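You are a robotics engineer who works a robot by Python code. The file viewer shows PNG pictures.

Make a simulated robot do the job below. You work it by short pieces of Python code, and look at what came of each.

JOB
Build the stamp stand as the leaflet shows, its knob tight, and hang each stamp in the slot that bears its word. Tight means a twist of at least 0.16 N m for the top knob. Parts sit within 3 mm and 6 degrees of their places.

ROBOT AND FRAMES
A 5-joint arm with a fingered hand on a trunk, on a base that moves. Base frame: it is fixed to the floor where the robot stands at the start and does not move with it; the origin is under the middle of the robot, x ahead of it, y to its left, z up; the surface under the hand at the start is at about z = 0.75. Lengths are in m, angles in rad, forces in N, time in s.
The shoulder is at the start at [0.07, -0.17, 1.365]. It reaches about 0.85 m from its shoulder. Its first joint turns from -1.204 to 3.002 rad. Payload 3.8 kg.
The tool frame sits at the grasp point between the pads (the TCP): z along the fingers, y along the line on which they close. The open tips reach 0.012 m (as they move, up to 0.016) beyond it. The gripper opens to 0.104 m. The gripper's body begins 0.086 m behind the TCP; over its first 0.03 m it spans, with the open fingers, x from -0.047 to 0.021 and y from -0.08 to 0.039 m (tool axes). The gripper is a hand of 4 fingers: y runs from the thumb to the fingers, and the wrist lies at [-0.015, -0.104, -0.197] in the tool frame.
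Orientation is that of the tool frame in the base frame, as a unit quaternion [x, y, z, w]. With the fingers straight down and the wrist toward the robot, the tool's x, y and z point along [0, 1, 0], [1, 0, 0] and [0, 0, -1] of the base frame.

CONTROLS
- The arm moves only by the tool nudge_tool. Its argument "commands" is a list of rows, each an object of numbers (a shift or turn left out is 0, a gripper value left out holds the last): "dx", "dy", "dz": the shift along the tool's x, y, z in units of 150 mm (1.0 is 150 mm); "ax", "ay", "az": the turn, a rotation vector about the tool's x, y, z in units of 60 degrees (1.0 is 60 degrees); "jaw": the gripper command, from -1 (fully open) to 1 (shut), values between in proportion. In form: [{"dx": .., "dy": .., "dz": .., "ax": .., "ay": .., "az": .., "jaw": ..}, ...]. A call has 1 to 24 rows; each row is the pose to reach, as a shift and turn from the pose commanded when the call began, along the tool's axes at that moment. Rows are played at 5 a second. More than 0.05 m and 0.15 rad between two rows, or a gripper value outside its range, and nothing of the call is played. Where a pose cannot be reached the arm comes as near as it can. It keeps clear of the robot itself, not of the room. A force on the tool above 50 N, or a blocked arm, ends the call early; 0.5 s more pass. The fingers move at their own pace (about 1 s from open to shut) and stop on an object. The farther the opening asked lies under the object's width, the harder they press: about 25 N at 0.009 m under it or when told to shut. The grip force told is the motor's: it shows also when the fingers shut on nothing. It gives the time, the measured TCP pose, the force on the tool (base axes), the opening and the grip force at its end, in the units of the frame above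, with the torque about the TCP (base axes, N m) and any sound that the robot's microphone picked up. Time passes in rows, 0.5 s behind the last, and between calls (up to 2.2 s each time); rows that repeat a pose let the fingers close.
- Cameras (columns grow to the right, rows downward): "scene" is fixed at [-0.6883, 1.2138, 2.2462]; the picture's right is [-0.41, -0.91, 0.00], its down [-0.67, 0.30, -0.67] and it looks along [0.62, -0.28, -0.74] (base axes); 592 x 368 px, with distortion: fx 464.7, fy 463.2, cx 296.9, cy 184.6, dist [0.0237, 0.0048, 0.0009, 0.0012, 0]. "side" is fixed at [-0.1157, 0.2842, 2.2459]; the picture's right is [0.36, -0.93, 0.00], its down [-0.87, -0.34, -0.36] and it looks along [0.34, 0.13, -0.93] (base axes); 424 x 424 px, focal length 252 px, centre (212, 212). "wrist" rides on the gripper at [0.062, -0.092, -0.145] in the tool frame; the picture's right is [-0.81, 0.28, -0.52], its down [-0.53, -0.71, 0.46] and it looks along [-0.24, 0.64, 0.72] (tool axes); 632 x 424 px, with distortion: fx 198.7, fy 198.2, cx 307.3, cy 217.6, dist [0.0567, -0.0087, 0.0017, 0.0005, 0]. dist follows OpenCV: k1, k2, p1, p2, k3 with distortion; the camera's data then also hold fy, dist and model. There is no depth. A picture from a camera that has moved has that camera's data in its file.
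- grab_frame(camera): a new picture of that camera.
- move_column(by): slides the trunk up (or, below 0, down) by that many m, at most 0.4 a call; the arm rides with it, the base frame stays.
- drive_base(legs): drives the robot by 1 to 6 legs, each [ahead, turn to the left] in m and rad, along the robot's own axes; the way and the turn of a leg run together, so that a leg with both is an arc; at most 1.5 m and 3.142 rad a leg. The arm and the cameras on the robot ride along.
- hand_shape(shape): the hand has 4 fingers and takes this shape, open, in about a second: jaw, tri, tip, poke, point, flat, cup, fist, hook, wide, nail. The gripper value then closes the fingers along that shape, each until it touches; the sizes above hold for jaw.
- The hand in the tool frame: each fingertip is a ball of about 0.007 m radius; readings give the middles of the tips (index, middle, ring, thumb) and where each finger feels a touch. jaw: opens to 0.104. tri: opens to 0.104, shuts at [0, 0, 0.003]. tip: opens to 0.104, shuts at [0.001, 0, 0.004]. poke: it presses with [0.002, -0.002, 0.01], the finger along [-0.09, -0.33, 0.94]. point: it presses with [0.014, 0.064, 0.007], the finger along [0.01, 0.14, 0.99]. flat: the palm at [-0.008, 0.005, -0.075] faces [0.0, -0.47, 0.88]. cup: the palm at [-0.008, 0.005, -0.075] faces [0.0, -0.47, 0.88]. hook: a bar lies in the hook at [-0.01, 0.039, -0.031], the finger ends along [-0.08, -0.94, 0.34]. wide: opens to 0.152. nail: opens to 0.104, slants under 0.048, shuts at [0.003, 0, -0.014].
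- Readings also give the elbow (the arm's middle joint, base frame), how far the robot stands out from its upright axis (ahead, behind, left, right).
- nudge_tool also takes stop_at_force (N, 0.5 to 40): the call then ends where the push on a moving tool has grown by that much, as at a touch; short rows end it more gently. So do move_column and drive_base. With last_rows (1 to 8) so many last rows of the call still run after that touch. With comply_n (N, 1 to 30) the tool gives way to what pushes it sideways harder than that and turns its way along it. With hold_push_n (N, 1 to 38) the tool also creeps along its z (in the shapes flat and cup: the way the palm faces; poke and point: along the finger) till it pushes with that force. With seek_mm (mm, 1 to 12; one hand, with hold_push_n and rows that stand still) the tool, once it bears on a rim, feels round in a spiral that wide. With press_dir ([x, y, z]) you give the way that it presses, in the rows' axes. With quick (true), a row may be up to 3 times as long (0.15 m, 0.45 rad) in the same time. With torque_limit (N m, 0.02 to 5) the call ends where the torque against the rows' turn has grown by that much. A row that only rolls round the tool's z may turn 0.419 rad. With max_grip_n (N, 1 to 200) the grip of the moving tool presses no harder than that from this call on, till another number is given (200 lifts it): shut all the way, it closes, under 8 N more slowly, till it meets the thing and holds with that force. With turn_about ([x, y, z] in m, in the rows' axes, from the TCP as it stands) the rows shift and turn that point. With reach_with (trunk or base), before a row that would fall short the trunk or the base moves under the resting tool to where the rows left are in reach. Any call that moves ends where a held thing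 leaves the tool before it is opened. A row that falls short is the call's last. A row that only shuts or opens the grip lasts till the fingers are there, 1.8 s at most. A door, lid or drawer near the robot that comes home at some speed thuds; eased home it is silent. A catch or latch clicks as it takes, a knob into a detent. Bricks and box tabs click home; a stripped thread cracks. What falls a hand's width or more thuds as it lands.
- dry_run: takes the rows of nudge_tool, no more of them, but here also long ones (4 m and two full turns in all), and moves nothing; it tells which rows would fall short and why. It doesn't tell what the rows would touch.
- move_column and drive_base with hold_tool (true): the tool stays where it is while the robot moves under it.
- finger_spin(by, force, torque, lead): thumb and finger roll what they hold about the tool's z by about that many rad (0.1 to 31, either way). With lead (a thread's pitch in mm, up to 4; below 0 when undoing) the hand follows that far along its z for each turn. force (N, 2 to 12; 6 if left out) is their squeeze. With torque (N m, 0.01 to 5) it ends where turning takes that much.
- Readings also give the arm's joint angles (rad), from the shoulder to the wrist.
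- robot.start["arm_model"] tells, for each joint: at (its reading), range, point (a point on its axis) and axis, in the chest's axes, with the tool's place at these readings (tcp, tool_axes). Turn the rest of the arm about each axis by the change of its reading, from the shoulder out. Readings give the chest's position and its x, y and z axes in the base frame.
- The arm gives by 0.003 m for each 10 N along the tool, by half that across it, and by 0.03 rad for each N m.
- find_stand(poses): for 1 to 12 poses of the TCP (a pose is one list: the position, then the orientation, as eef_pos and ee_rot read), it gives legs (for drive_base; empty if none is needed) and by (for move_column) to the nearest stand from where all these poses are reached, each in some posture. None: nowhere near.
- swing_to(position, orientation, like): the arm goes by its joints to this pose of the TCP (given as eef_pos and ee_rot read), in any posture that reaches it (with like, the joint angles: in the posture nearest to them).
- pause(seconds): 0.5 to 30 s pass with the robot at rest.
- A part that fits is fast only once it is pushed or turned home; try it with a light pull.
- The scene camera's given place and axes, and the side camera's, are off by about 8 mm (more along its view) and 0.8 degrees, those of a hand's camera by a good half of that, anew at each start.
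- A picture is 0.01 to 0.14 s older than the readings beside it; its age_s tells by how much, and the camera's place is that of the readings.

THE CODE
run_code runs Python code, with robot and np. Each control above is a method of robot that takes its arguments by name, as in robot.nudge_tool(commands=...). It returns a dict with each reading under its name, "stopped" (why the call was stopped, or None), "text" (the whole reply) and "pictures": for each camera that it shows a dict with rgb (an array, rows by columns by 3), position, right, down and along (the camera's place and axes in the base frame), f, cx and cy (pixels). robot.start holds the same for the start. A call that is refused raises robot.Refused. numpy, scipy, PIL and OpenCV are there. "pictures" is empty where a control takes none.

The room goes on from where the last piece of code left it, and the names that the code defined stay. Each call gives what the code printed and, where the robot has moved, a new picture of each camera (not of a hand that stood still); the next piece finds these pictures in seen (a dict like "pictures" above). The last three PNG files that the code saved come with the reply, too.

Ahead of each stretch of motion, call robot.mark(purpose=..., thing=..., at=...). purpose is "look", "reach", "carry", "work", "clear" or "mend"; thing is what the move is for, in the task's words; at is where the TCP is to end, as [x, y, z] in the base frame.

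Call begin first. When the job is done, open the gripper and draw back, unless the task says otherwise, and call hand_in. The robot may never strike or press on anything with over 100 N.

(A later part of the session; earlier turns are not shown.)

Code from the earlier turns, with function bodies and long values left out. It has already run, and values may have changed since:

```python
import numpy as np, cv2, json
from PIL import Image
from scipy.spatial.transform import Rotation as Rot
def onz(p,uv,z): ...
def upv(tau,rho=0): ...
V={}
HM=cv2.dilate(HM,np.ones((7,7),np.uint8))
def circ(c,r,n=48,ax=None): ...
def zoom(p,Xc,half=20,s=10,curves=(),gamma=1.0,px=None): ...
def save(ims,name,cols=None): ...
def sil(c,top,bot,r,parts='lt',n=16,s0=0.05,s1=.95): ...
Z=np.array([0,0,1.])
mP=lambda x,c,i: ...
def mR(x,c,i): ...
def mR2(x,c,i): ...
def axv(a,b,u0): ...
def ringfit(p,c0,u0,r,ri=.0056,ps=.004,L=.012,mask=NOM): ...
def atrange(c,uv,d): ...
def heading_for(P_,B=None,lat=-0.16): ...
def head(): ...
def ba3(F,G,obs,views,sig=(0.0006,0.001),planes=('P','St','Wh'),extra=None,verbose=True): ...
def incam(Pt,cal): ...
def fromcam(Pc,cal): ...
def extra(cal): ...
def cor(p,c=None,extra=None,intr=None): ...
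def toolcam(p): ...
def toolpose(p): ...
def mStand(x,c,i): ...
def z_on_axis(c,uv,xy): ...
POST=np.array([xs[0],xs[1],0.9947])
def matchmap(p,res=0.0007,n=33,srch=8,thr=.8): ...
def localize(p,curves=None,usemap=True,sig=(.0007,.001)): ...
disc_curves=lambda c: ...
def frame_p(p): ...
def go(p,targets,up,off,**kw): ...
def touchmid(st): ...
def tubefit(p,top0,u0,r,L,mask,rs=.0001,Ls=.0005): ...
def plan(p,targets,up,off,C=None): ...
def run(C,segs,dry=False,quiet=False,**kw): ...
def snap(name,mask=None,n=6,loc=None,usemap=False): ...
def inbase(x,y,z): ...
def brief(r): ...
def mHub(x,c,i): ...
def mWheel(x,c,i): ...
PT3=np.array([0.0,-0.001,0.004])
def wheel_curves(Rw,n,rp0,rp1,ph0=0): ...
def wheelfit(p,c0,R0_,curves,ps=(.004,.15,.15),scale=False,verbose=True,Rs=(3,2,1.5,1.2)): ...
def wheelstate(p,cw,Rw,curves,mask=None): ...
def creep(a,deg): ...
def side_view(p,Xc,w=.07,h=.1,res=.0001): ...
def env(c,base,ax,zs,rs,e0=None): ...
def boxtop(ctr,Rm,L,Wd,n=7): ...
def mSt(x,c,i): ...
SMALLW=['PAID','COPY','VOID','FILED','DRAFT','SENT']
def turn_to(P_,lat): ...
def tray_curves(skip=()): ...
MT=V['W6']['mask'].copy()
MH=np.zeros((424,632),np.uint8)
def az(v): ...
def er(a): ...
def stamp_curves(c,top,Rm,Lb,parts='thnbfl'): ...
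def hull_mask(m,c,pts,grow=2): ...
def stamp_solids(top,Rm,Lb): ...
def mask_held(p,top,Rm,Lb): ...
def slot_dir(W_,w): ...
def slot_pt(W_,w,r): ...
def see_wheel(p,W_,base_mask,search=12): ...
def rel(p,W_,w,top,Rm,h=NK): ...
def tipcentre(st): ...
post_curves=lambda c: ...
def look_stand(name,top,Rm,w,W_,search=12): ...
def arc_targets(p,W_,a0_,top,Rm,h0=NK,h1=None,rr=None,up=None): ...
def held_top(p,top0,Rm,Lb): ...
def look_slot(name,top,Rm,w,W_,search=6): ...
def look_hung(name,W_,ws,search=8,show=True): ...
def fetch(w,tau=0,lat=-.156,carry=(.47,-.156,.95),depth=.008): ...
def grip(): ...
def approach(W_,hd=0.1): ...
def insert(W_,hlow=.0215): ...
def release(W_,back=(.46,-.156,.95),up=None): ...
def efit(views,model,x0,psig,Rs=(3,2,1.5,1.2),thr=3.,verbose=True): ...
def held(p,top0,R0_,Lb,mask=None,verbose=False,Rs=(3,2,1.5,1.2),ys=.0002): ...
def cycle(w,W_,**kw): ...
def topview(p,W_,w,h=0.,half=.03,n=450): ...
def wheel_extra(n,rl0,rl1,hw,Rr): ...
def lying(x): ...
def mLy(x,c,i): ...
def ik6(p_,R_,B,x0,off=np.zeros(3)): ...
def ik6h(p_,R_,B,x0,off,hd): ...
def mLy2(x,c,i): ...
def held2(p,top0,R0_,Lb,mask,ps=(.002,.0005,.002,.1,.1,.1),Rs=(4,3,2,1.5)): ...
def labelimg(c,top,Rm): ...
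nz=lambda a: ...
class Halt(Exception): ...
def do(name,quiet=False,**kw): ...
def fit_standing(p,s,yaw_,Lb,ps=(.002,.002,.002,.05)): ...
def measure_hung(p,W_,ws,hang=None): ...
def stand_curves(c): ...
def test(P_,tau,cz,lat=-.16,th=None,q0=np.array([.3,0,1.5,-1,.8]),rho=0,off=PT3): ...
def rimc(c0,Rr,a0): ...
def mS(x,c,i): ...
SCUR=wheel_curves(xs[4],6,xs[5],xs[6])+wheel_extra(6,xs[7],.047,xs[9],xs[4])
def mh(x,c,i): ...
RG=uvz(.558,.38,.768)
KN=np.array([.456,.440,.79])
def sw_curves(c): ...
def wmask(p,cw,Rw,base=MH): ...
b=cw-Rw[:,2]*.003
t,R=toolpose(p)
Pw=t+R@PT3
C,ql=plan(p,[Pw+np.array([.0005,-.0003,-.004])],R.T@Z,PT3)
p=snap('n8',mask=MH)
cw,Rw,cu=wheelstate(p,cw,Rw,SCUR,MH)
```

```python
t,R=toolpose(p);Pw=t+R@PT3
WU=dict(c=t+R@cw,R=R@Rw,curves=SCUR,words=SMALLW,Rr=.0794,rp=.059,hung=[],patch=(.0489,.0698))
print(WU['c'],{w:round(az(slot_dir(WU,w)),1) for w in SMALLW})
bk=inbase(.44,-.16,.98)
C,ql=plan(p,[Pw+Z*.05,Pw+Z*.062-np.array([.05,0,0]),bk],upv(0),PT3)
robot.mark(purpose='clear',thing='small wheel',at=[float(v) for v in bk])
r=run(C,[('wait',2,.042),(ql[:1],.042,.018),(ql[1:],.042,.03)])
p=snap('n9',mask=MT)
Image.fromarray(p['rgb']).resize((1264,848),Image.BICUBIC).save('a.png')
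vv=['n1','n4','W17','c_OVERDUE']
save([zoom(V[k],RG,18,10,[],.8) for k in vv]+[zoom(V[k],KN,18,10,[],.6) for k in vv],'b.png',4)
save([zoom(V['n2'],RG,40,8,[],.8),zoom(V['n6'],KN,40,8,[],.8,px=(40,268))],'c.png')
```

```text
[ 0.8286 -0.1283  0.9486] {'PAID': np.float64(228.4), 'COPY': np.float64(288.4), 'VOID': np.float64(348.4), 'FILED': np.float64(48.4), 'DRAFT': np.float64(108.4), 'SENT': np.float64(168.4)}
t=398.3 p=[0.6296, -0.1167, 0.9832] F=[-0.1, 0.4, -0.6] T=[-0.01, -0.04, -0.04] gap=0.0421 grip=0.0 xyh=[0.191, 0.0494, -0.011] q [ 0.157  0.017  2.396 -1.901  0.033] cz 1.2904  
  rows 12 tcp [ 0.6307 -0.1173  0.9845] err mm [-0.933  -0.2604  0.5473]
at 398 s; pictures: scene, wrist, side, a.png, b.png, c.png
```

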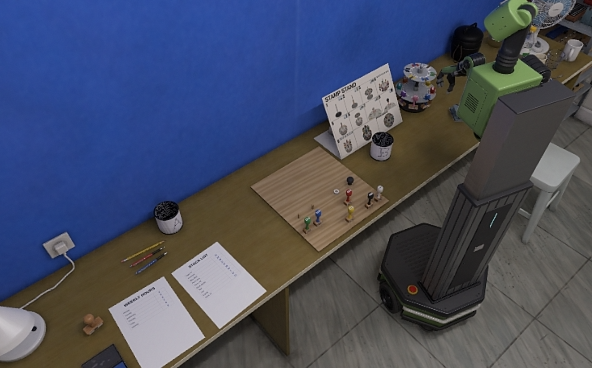

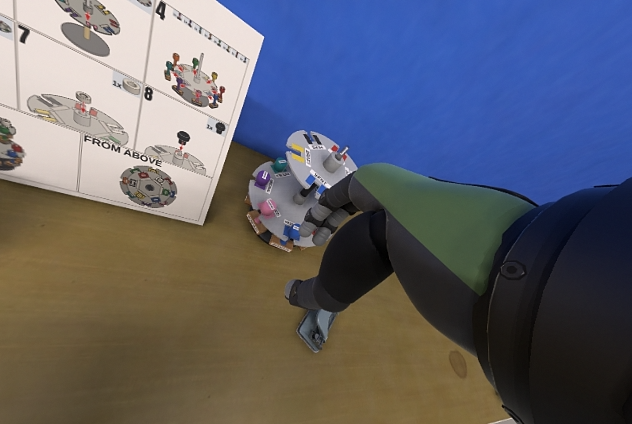

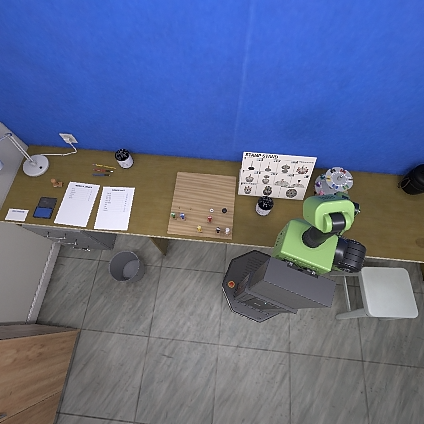

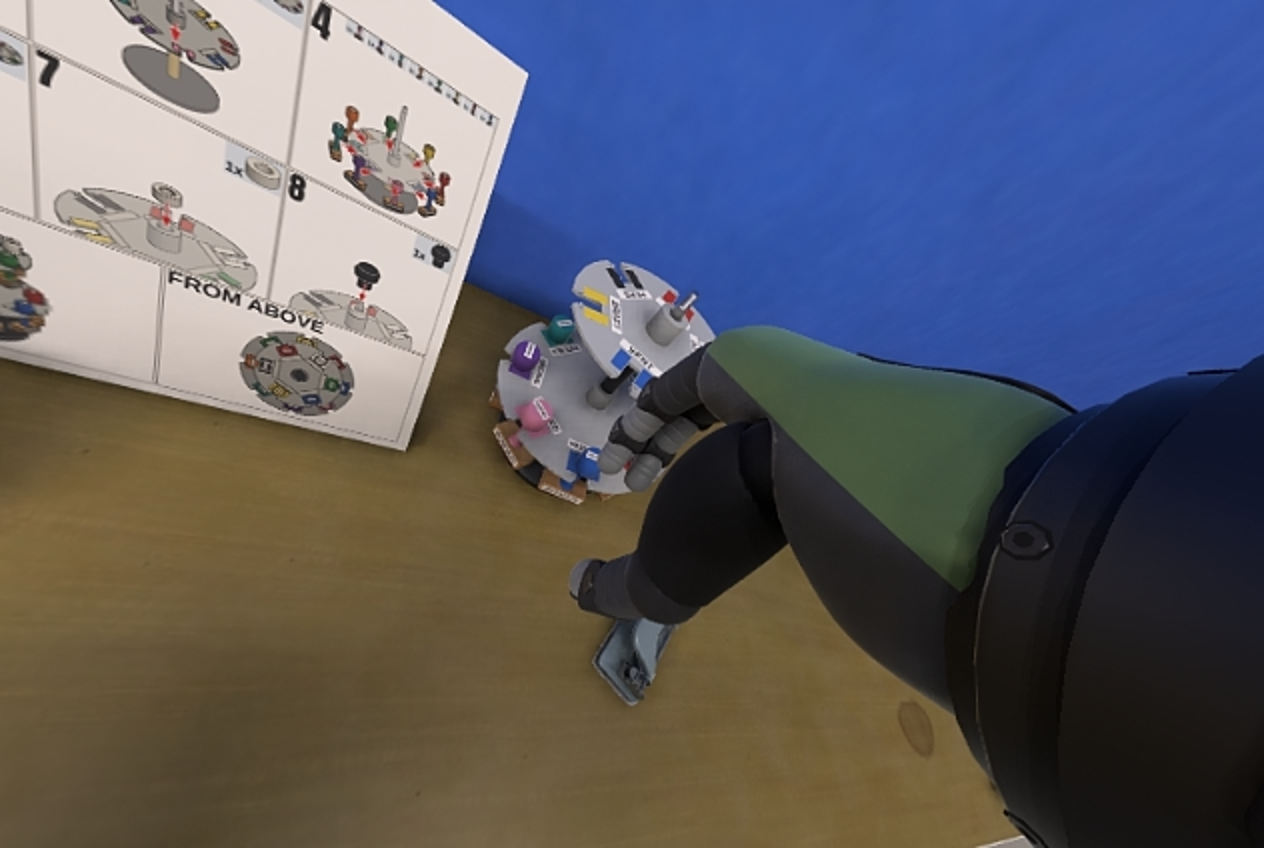

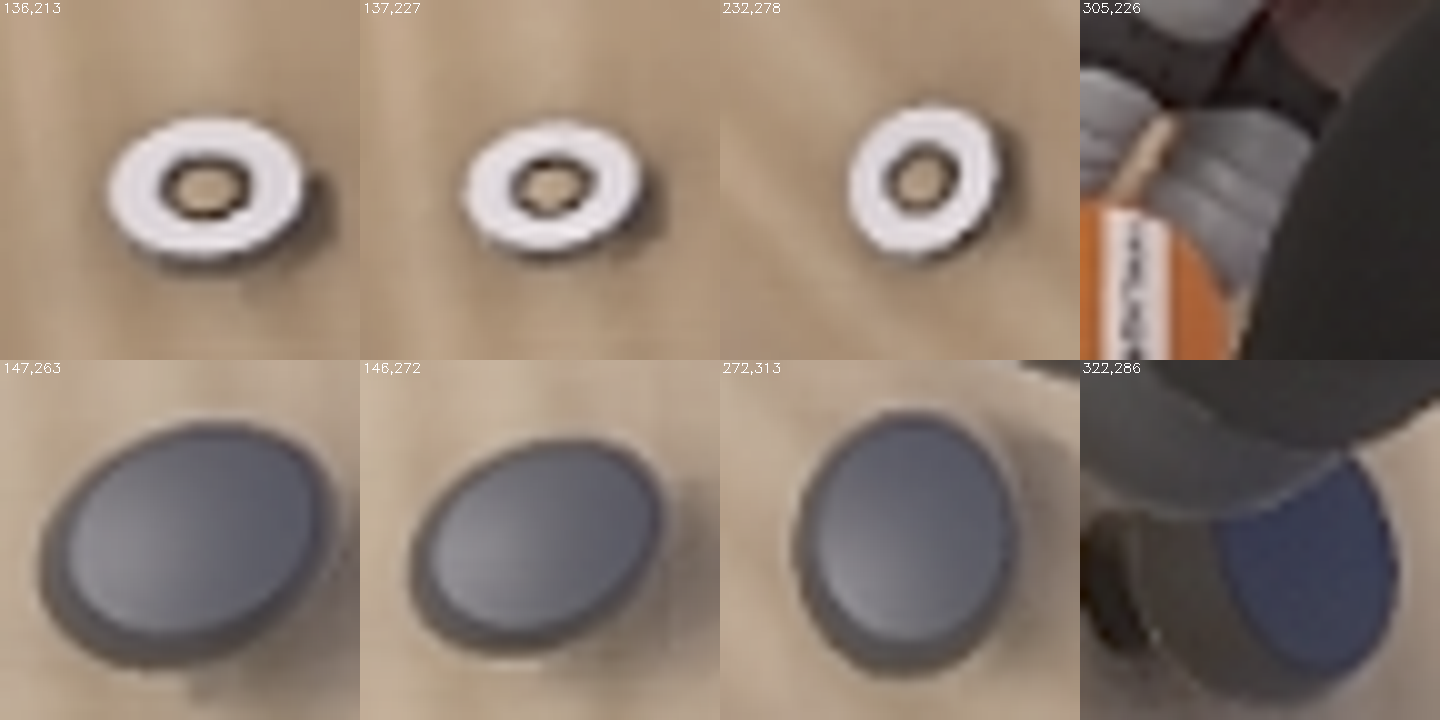

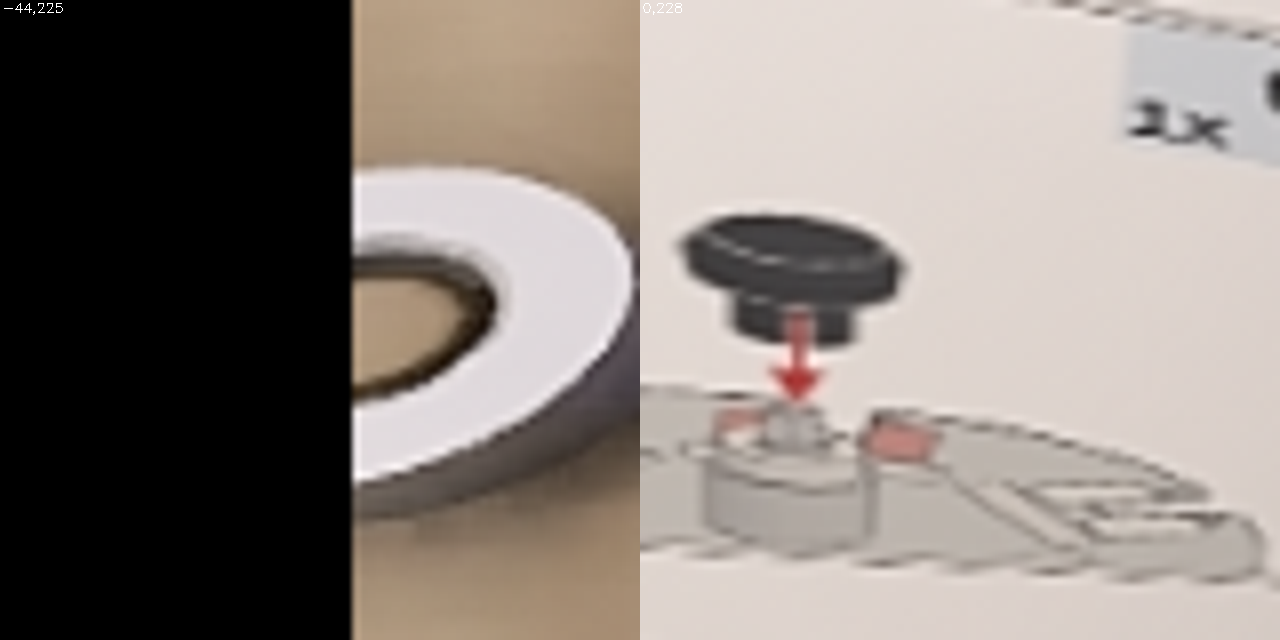

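```python
localize(V['n4'],tray_curves(),usemap=True,sig=(.0012,.0015))
vr=[V[k] for k in ['n1','n4','W17','W4','W3','k1','a_OVERDUE','n2']]
P0=onz(cor(V['n1']),[156.5,231.5],.771);print(P0)
def mR(x,c,i): return [circ(np.r_[x[:3]],x[3],28),circ(np.r_[x[:3]],x[4],14)]
P0=np.ravel(P0)
xr=efit(vr,mR,[P0[0],P0[1],.771,.012,.006],[.003,.003,.003,.002,.002],Rs=(2,1.5,1.2,1))
save([zoom(p_,xr[:3],16,10,mR(xr,0,0)+[circ(np.r_[xr[:2],.7633],xr[3],28)],.8) for p_ in vr],'a.png',4)
vk=[V[k] for k in ['n1','n4','W17','W4','W3','k1','a_OVERDUE','c_POSTED']]
P1=np.ravel(onz(cor(V['n1']),[166,280],.794));print(P1)
def mK(x,c,i): return [circ(np.r_[x[:3]],x[3],28)]
xk=efit(vk,mK,[P1[0],P1[1],.794,.014],[.003,.003,.004,.002],Rs=(1.5,1.2,1))
save([zoom(p_,xk[:3]-Z*.008,22,8,mK(xk,0,0),.6) for p_ in vk],'b.png',4)
```

```text
loc [ 0.0012  0.0018  0.0012  0.0022 -0.0006  0.0009] 15 0.08 143 0.22
[0.4354 0.5172 0.771 ]
fit [0.4352 0.5173 0.7718 0.011  0.0056] sd [0.     0.0001 0.0002 0.     0.0001] [(42, 0.07), (42, 0.12), (42, 0.09), (42, 0.13), (42, 0.09), (20, 0.16)]
[0.4573 0.44   0.794 ]
fit [0.4571 0.4404 0.7889 0.0157] sd [0.0001 0.0001 0.0002 0.    ] [(28, 0.18), (28, 0.2), (28, 0.14), (28, 0.24), (26, 0.24), (28, 0.27), (25, 0.25), (21, 0.97)]
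at 398 s; pictures: a.png, b.png
```

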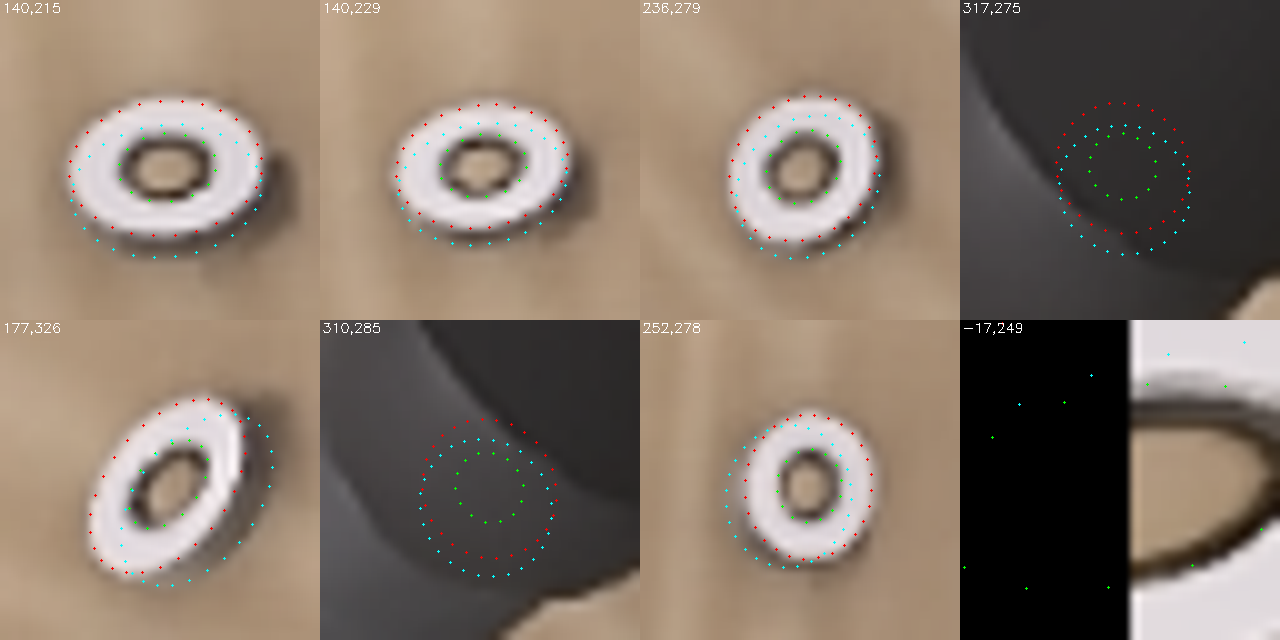

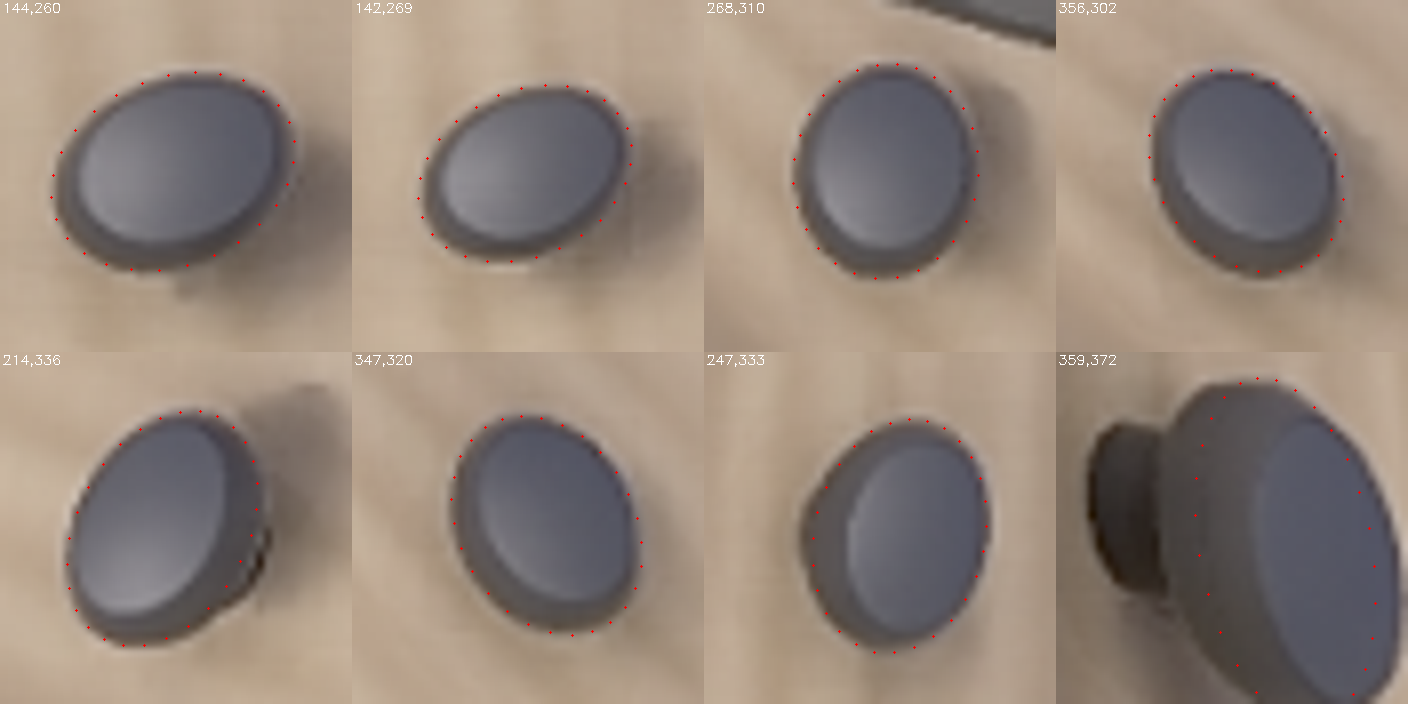

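```python
RG=xr[:3].copy()
robot.mark(purpose='reach',thing='white ring',at=[float(RG[0]),float(RG[1]),.762])
r=do('hand_shape',shape='nail')
r=turn_to(RG,-.16)
p=snap('r1',mask=HM)
ring_curves=lambda c:mR(xr,c,0)
localize(p,lambda c:tray_curves()(c)+ring_curves(c),usemap=True,sig=(.0012,.0015))
PN=np.array([.003,0,-.006])
C,ql=plan(p,[RG+Z*.08,RG+Z*.035],upv(0),PN)
r=run(C,[(ql,.032,.03)])
print(r['fingertips'])
p=snap('r2',mask=MT);localize(p,lambda c:tray_curves()(c)+ring_curves(c),usemap=False,sig=(.0012,.0015))
t,R=toolpose(p);F=np.array(r['fingertips']);tips=t+F[[0,3]]@R.T;print('tips-ring',(tips-RG)*1000,R.T@Z)
Image.fromarray(p['rgb']).resize((1264,848),Image.BICUBIC).save('a.png')
save([zoom(p,RG,60,7,ring_curves(0)+[tips],.8)],'b.png')
```

```text
t=399.2 p=[0.6301, -0.1167, 0.9831] F=[1.4, 0.6, -0.2] T=[0.0, -0.01, -0.02] gap=0.0988 grip=0.0 xyh=[0.1909, 0.0494, -0.011] q [ 0.161  0.017  2.395 -1.904  0.033] cz 1.2904  
t=403.1 p=[0.4293, 0.4531, 0.9827] F=[-0.7, -0.2, -0.4] T=[-0.01, -0.01, 0.04] gap=0.0984 grip=0.2 xyh=[0.1914, 0.0475, 1.388] q [ 0.161  0.017  2.395 -1.904  0.033] cz 1.2904  
loc [ 0.0004  0.0027 -0.0004  0.0031 -0.0006  0.0017] 4 0.19 326 0.23
t=405.0 p=[0.4358, 0.517, 0.7992] F=[-0.4, 0.2, -0.8] T=[-0.03, 0.02, 0.03] gap=0.0307 grip=0.0 xyh=[0.1914, 0.0475, 1.388] q [ 0.058  0.003  1.77  -1.185  0.012] cz 1.2904  
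  rows 7 tcp [0.4362 0.5178 0.7989] err mm [-1.9435  1.0327 -1.9437]
[[0.0019, 0.02, -0.0138], [-0.0092, -0.0039, -0.0478], [-0.0242, -0.0073, -0.0559], [0.0014, -0.0236, -0.017]]
loc [ 0.0009  0.0005 -0.0009  0.0022  0.0029  0.0035] 0  225 0.2
tips-ring [[  3.7811  20.0704  42.0705]
 [ -3.9646 -22.8358  45.3118]] [ 0.0031 -0.001  -1.    ]
at 405 s; pictures: scene, wrist, side, a.png, b.png
```

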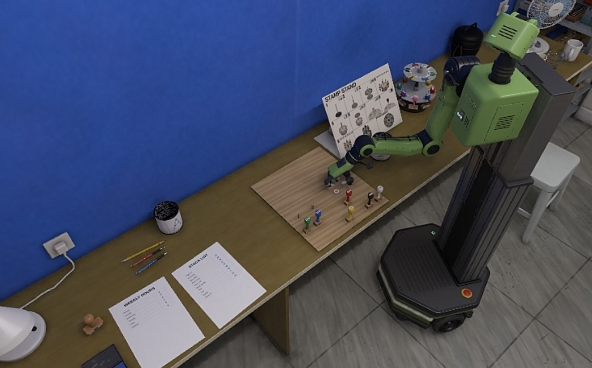

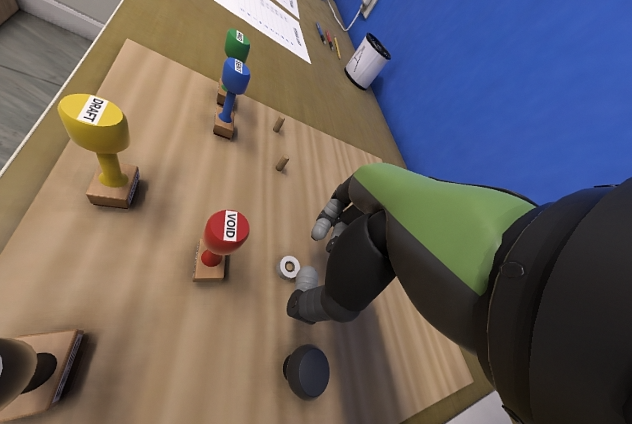

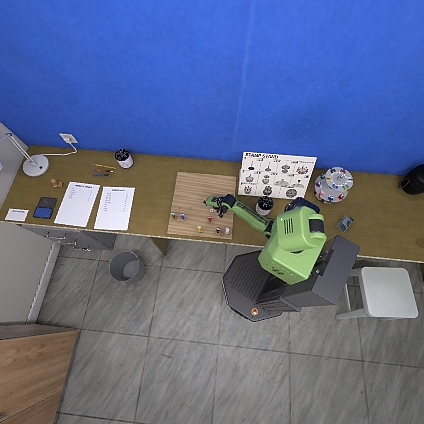

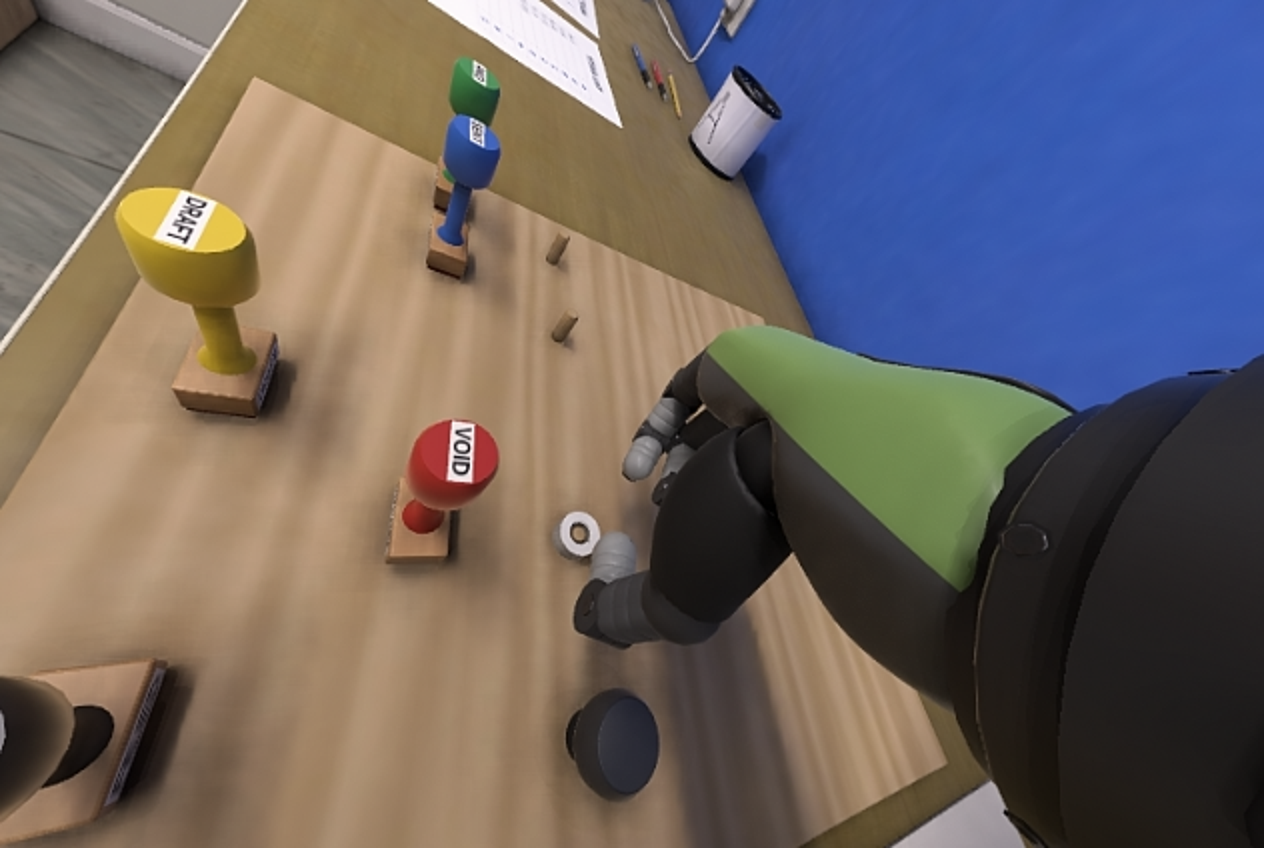

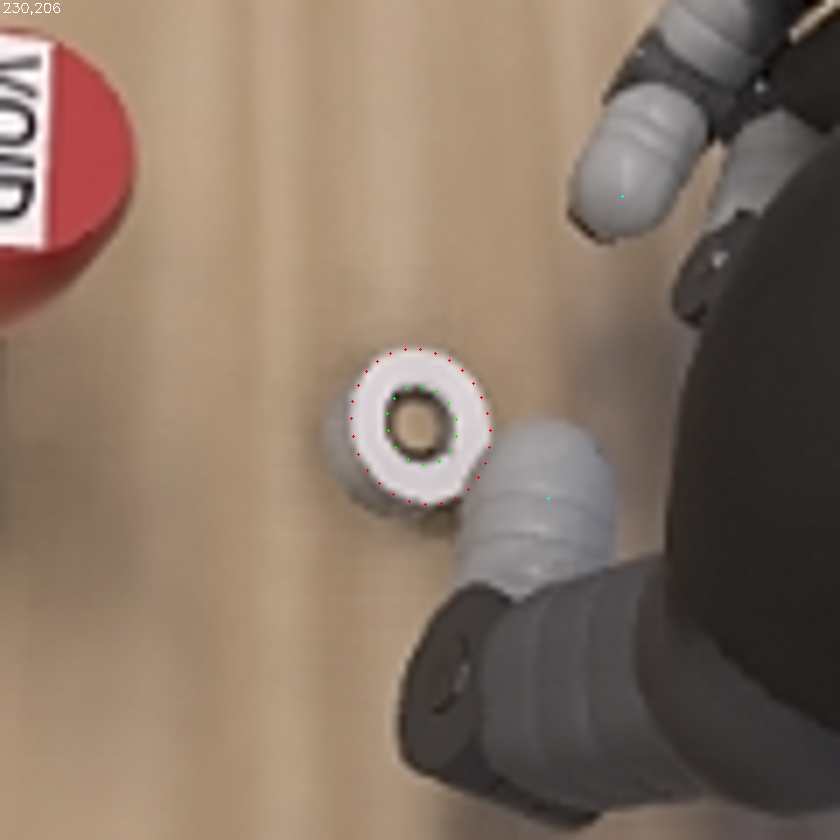

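```python
PN=F[[0,3]].mean(0);print(PN)
C,ql=plan(p,[np.r_[RG[:2],.780],np.r_[RG[:2],.7685]],upv(0),PN)
r=run(C,[(ql[:1],None,.012),(ql[1:],None,.003)],stop_at_force=2.5)
print(r['fingertips'],r.get('touch'))
p=snap('r3',mask=MT);localize(p,lambda c:tray_curves()(c),usemap=False,sig=(.0012,.0015))
t,R=toolpose(p);F=np.array(r['fingertips']);tips=t+F[[0,3]]@R.T;print('tips-ring',(tips-RG)*1000,R.T@Z)
save([zoom(p,RG,50,8,ring_curves(0)+[tips],.8)],'b.png')
```

```text
[ 0.0016 -0.0018 -0.0154]
t=407.7 p=[0.4368, 0.5179, 0.7529] F=[0.6, 0.0, 0.2] T=[-0.02, -0.03, -0.01] gap=0.0313 grip=0.1 xyh=[0.1914, 0.0475, 1.388] q [ 0.051  0.005  1.614 -1.025  0.005] cz 1.2904  
  rows 7 tcp [0.4368 0.5188 0.754 ] err mm [-0.3875  0.0273  0.9438]
[[0.0018, 0.0229, -0.0139], [-0.0088, -0.0041, -0.0475], [-0.0253, -0.0063, -0.0545], [0.0016, -0.024, -0.0145]] None
loc [ 0.0007  0.0013 -0.0001  0.0005  0.002   0.0025] 0  106 0.24
tips-ring [[  5.2842  23.4689  -3.9119]
 [ -3.1836 -22.6596  -3.2273]] [-0.0013 -0.0018 -1.    ]
at 408 s; pictures: scene, wrist, side, b.png
```

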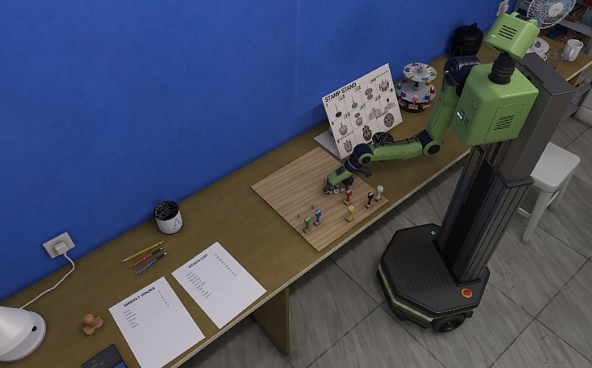

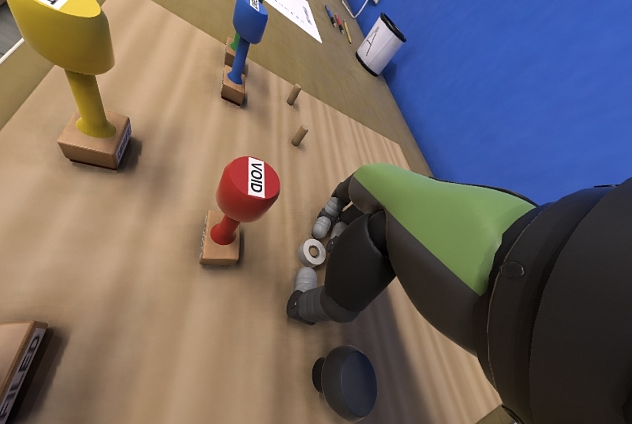

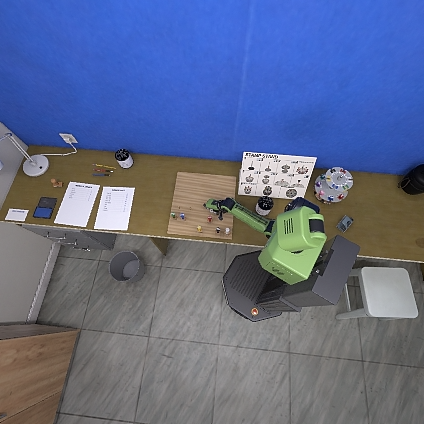

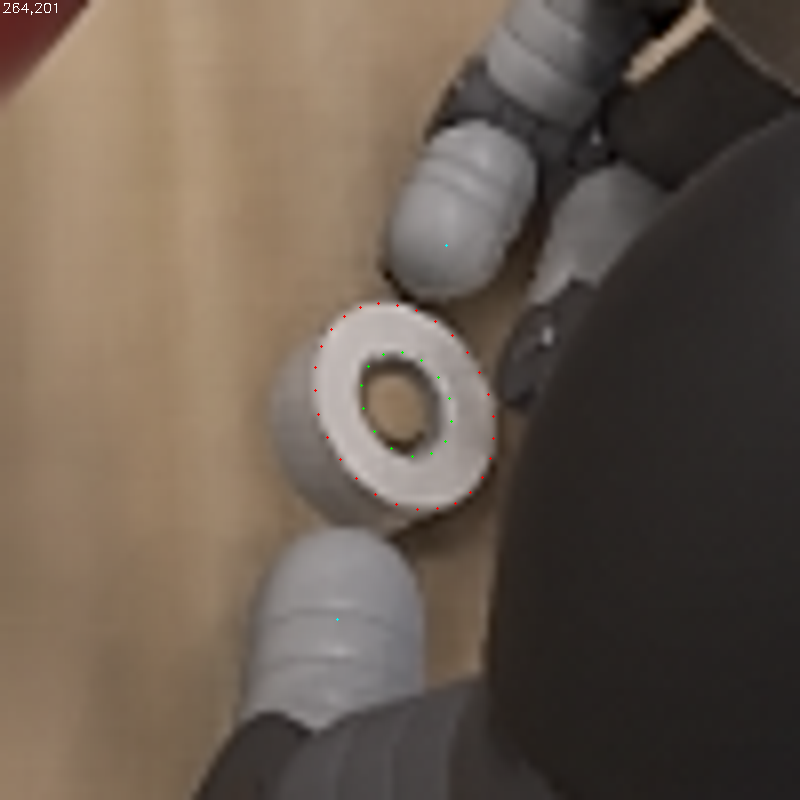

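```python
C=frame_p(p)
r=run(C,[('wait',2,'shut')],max_grip_n=6)
print(r['fingertips'],r.get('touch'))
p=snap('r4',mask=MT,n=3);localize(p,lambda c:tray_curves()(c),usemap=False,sig=(.0012,.0015));t,R=toolpose(p)
ims=[zoom(p,RG,40,8,ring_curves(0),.8)]
T=r.get('touch',[None]*4)
if T[0] is not None and T[3] is not None:
    rg=R.T@(RG-t);rga=R.T@Z;print(rg)
    robot.mark(purpose='carry',thing='white ring',at=[.8285,-.1294,.961])
    C,ql=plan(p,[RG+Z*.024],rga,rg)
    r=run(C,[(ql,None,.008)])
    p=snap('r5',mask=MT);print(r['fingertips'],r.get('touch'))
    ims.append(zoom(toolcam(p),rg,40,8,[rg+circ(np.zeros(3),.011,28)],.8))
save(ims,'b.png')
```

```text
t=409.4 p=[0.437, 0.5176, 0.7529] F=[0.4, -1.2, 0.9] Fm=[0.01, 0.25, 0.38] T=[0.0, -0.02, 0.02] gap=0.015 grip=6.1 xyh=[0.1914, 0.0475, 1.388] touch=[[0.0009, 0.0089, -0.0095], None, None, [0.0025, -0.0108, -0.0123]] q [ 0.051  0.005  1.616 -1.025  0.005] cz 1.2904  
  rows 2 tcp [0.4371 0.5184 0.7541] err mm [-0.9857  0.5453  0.0109]
[[0.0033, 0.0136, -0.0134], [-0.009, -0.0039, -0.0544], [-0.0249, -0.0074, -0.0631], [0.0014, -0.0171, -0.0147]] [[0.0009, 0.0089, -0.0095], None, None, [0.0025, -0.0108, -0.0123]]
loc [ 0.0007  0.0013 -0.0001  0.0002  0.0019  0.0025] 0  101 0.21
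[ 0.0029 -0.0008 -0.0178]
t=410.6 p=[0.4365, 0.5175, 0.7764] F=[0.5, -0.4, -1.2] T=[0.01, 0.01, 0.02] gap=0.0148 grip=5.8 xyh=[0.1914, 0.0475, 1.388] touch=[[0.001, 0.0107, -0.0095], None, None, [0.0015, -0.0108, -0.0117]] q [ 0.054  0.005  1.695 -1.108  0.005] cz 1.2904  
  rows 4 tcp [0.4372 0.518  0.7777] err mm [-1.1013  0.4931 -0.3363]
[[0.0041, 0.0146, -0.0124], [-0.0094, -0.0024, -0.0588], [-0.0248, -0.0051, -0.0656], [0.0014, -0.0171, -0.0147]] [[0.001, 0.0107, -0.0095], None, None, [0.0015, -0.0108, -0.0117]]
at 411 s; pictures: scene, wrist, side, b.png
```

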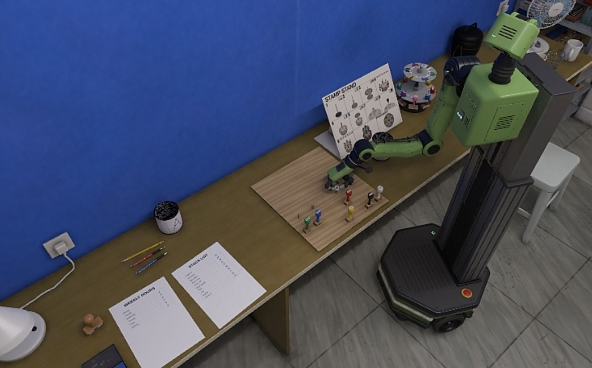

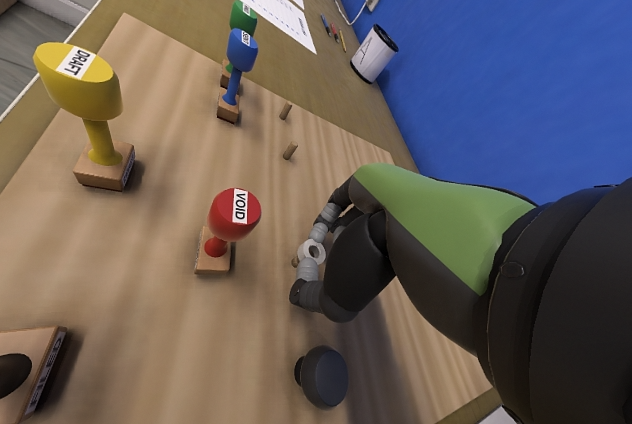

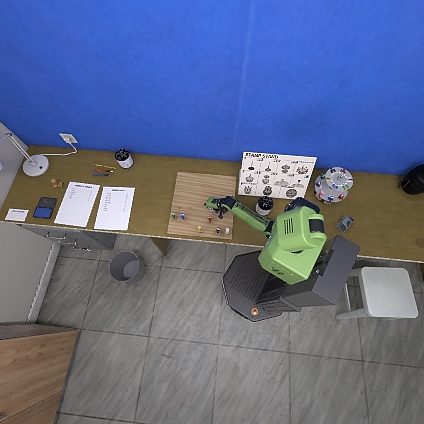

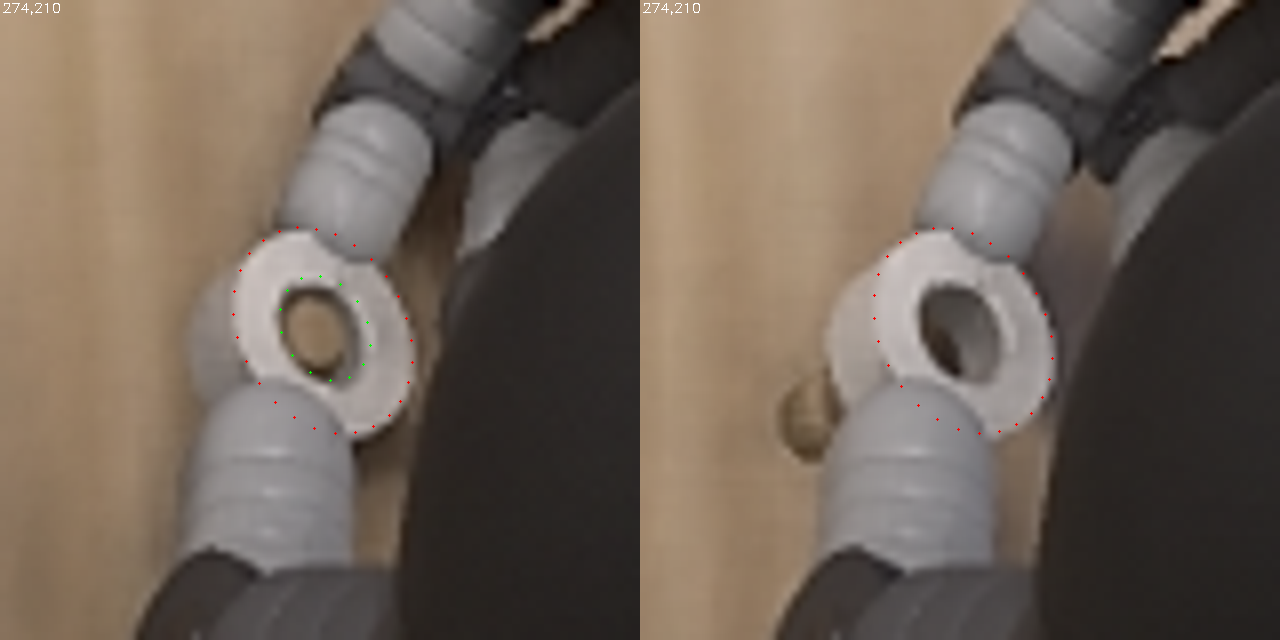

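```python
C,ql=plan(p,[RG+Z*.1,inbase(.49,-.16,1.0)],rga,rg)
r=run(C,[(ql,None,.028)])
r=turn_to(POST,-.16)
p=snap('r6',mask=MT)
def ringfit(p,rg,rga,verbose=True):
    tp=dict(toolcam(p),mask=MRG)
    def geo(x):
        a=Rot.from_rotvec([x[3],x[4],0]).as_matrix()@rga;e1=np.cross([0,1,0],a);e1/=np.linalg.norm(e1);return rg+x[:3],np.c_[e1,np.cross(a,e1),a]
    def m(x,c,i):
        t_,R_=geo(x);cs=[t_+circ(np.zeros(3),.011,36)@R_.T,t_+circ(np.zeros(3),.0053,18)@R_.T]
        bt=t_+circ(-Z*.008,.011,36)@R_.T;k=np.argsort(-((bt-t_)@[.85,-.5,0]))[:11];k=k[np.argsort((bt[k]-t_)@[.5,.85,0])]
        return cs+[bt[k]]
    x=efit([tp],m,np.zeros(5),[.001,.001,.001,.1,.1],Rs=(2,1.5,1.2,1),verbose=verbose);t_,R_=geo(x)
    return t_,R_[:,2],zoom(tp,rg,30,10,m(x,0,0),.8)
MRG=np.zeros_like(MT)
cv2.fillPoly(MRG,[np.array([[309,230],[313,240],[321,244],[330,238],[335,200],[300,200]]),np.array([[296,262],[304,256],[312,257],[319,264],[322,300],[292,300]]),np.array([[326.5,220],[325,290],[400,290],[400,220]]).astype(int)],1)
rg0,rga0,im0=ringfit(V['r4'],rg,rga)
rg1,rga1,im1=ringfit(p,rg,rga);print(rg0,rga0,rg1,rga1)
def top_curves(c): return sil(c,POST-Z*.0005,POST-Z*.013,.004,'l',n=8)+sil(c,np.r_[POST[:2],.9705],np.r_[POST[:2],.9495],.0128,'lt',n=10)
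localize(p,None,usemap=True,sig=(.001,.0015))
save([im0,im1,zoom(p,POST-Z*.02,30,10,top_curves(cor(p))+[circ(POST,.004,12)],.8)],'b.png')
```

```text
t=412.6 p=[0.4398, 0.499, 0.9819] F=[0.1, -0.4, 0.2] T=[0.02, 0.0, 0.01] gap=0.0145 grip=6.3 xyh=[0.1914, 0.0475, 1.388] touch=[[0.0013, 0.0087, -0.0111], None, None, [0.0024, -0.0109, -0.0141]] q [ 0.269  0.024  2.224 -1.847  0.033] cz 1.2904  
  rows 8 tcp [0.4412 0.5005 0.9819] err mm [ 0.4762 -0.5117 -0.2743]
t=416.6 p=[0.6758, -0.1253, 0.9808] F=[0.0, 0.1, -0.5] T=[-0.01, -0.03, 0.01] gap=0.0144 grip=6.1 xyh=[0.1934, 0.0474, -0.022] touch=[[0.0008, 0.0109, -0.0112], None, None, [0.0025, -0.0114, -0.0127]] q [ 0.267  0.026  2.224 -1.845  0.038] cz 1.2904  
fit [ 0.0001 -0.0009 -0.0001 -0.0096 -0.005 ] sd [0.0003 0.0004 0.0006 0.0276 0.0212] [(46, 0.2)]
fit [ 0.0001 -0.0012 -0.0005 -0.0151  0.0088] sd [0.0003 0.0004 0.0006 0.0303 0.0242] [(46, 0.22)]
[ 0.0031 -0.0017 -0.0179] [ 0.0031 -0.0118 -0.9999] [ 0.003  -0.002  -0.0183] [-0.0106 -0.0173 -0.9998]
loc [ 0.0011  0.0006 -0.0006  0.0001  0.0004 -0.0005] 45 0.03 0
at 417 s; pictures: scene, wrist, side, b.png
```

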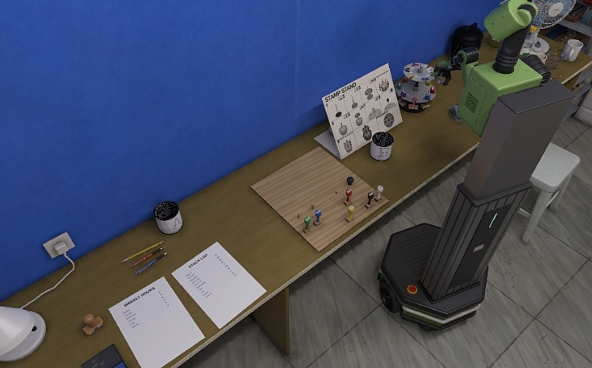

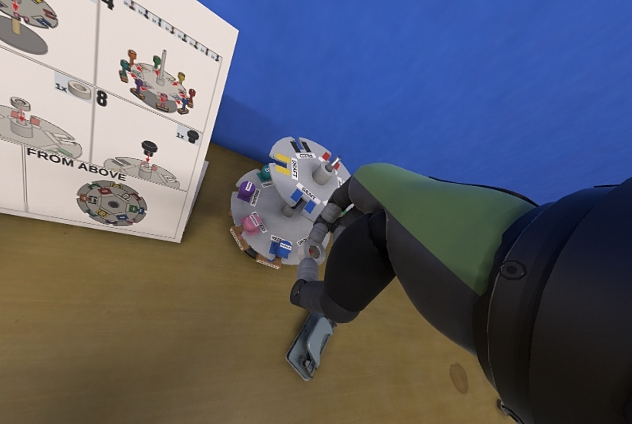

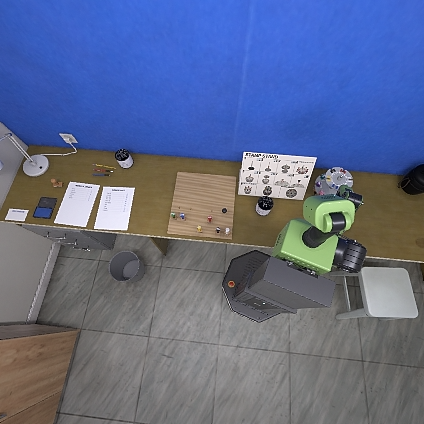

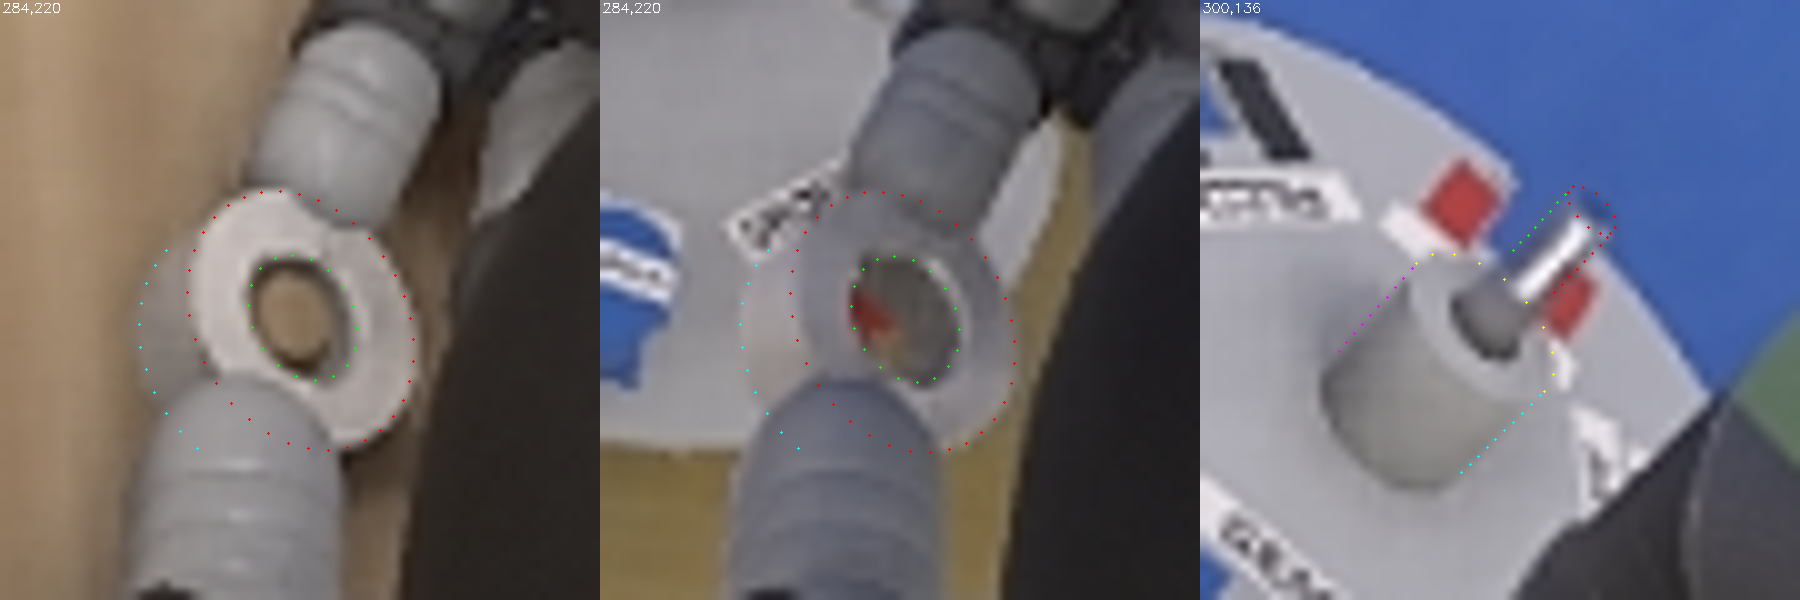

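```python
rg,rga=(rg0+rg1)/2,np.array([-.004,-.01,-1.]);rga/=np.linalg.norm(rga);rb=rg-rga*.008
C,ql=plan(p,[POST+Z*.016-np.array([.05,0,0]),POST+Z*.013-np.array([.008,0,0]),POST+Z*.004],rga,rb)
r=run(C,[(ql,None,.02)])
p=snap('r7',mask=MT)
def up_curves(c): return [WU['c']+cu@WU['R'].T for cu in SCUR]
MN=MT.copy();cv2.fillPoly(MN,[np.array([[284,322],[286,280],[296,262],[296,240],[312,215],[335,195],[400,200],[400,330]])],1);p['mask']=MN
localize(p,None,usemap=True,sig=(.001,.0015))
cc,RR,cu=wheelfit(p,WU['c'],WU['R'],SCUR,ps=(np.array([.0015,.0015,.001]),.03,.1),Rs=(2.5,2,1.5,1.2));print(cc,RR[:,2],az(RR[:,0]))
rg1,rga1,im1=ringfit(p,rg,rga);t,R=toolpose(p);print('ring bottom-post',(t+R@(rg1-rga1*.008)-POST)*1000,R@rga1)
save([im1,zoom(p,POST-Z*.02,30,10,top_curves(cor(p))+[circ(POST,.004,12)],.8),zoom(p,cc,100,3,cu,.8)],'b.png')
```

```text
t=419.1 p=[0.8321, -0.1321, 0.9887] F=[-0.1, -0.2, 0.0] T=[0.01, -0.01, 0.02] gap=0.0144 grip=5.7 xyh=[0.1934, 0.0474, -0.021] touch=[[0.0016, 0.0086, -0.0109], None, None, [0.0033, -0.0107, -0.0136]] q [ 0.642  0.023  1.585 -1.593  0.021] cz 1.2904  
  rows 8 tcp [ 0.8305 -0.1326  0.9891] err mm [0.5138 0.0038 0.4898]
loc [ 0.0002  0.0009  0.0006 -0.0008 -0.0001 -0.0001] 5 0.03 0 
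fit [ 0.8279 -0.1296  0.9484 -0.0045 -0.0025  0.0014] sd [0.0001 0.0001 0.0001 0.0037 0.0026 0.0011] [(155, 0.08)]
[ 0.8279 -0.1296  0.9484] [ 0.0025 -0.0006  1.    ] 228.4957654053559
fit [ 0.0002 -0.0002 -0.0005  0.0132  0.0329] sd [0.0003 0.0004 0.0006 0.0287 0.0238] [(46, 0.32)]
ring bottom-post [-0.1575 -0.2864  4.2739] [ 0.0131 -0.0316  0.9994]
at 419 s; pictures: scene, wrist, side, b.png
```

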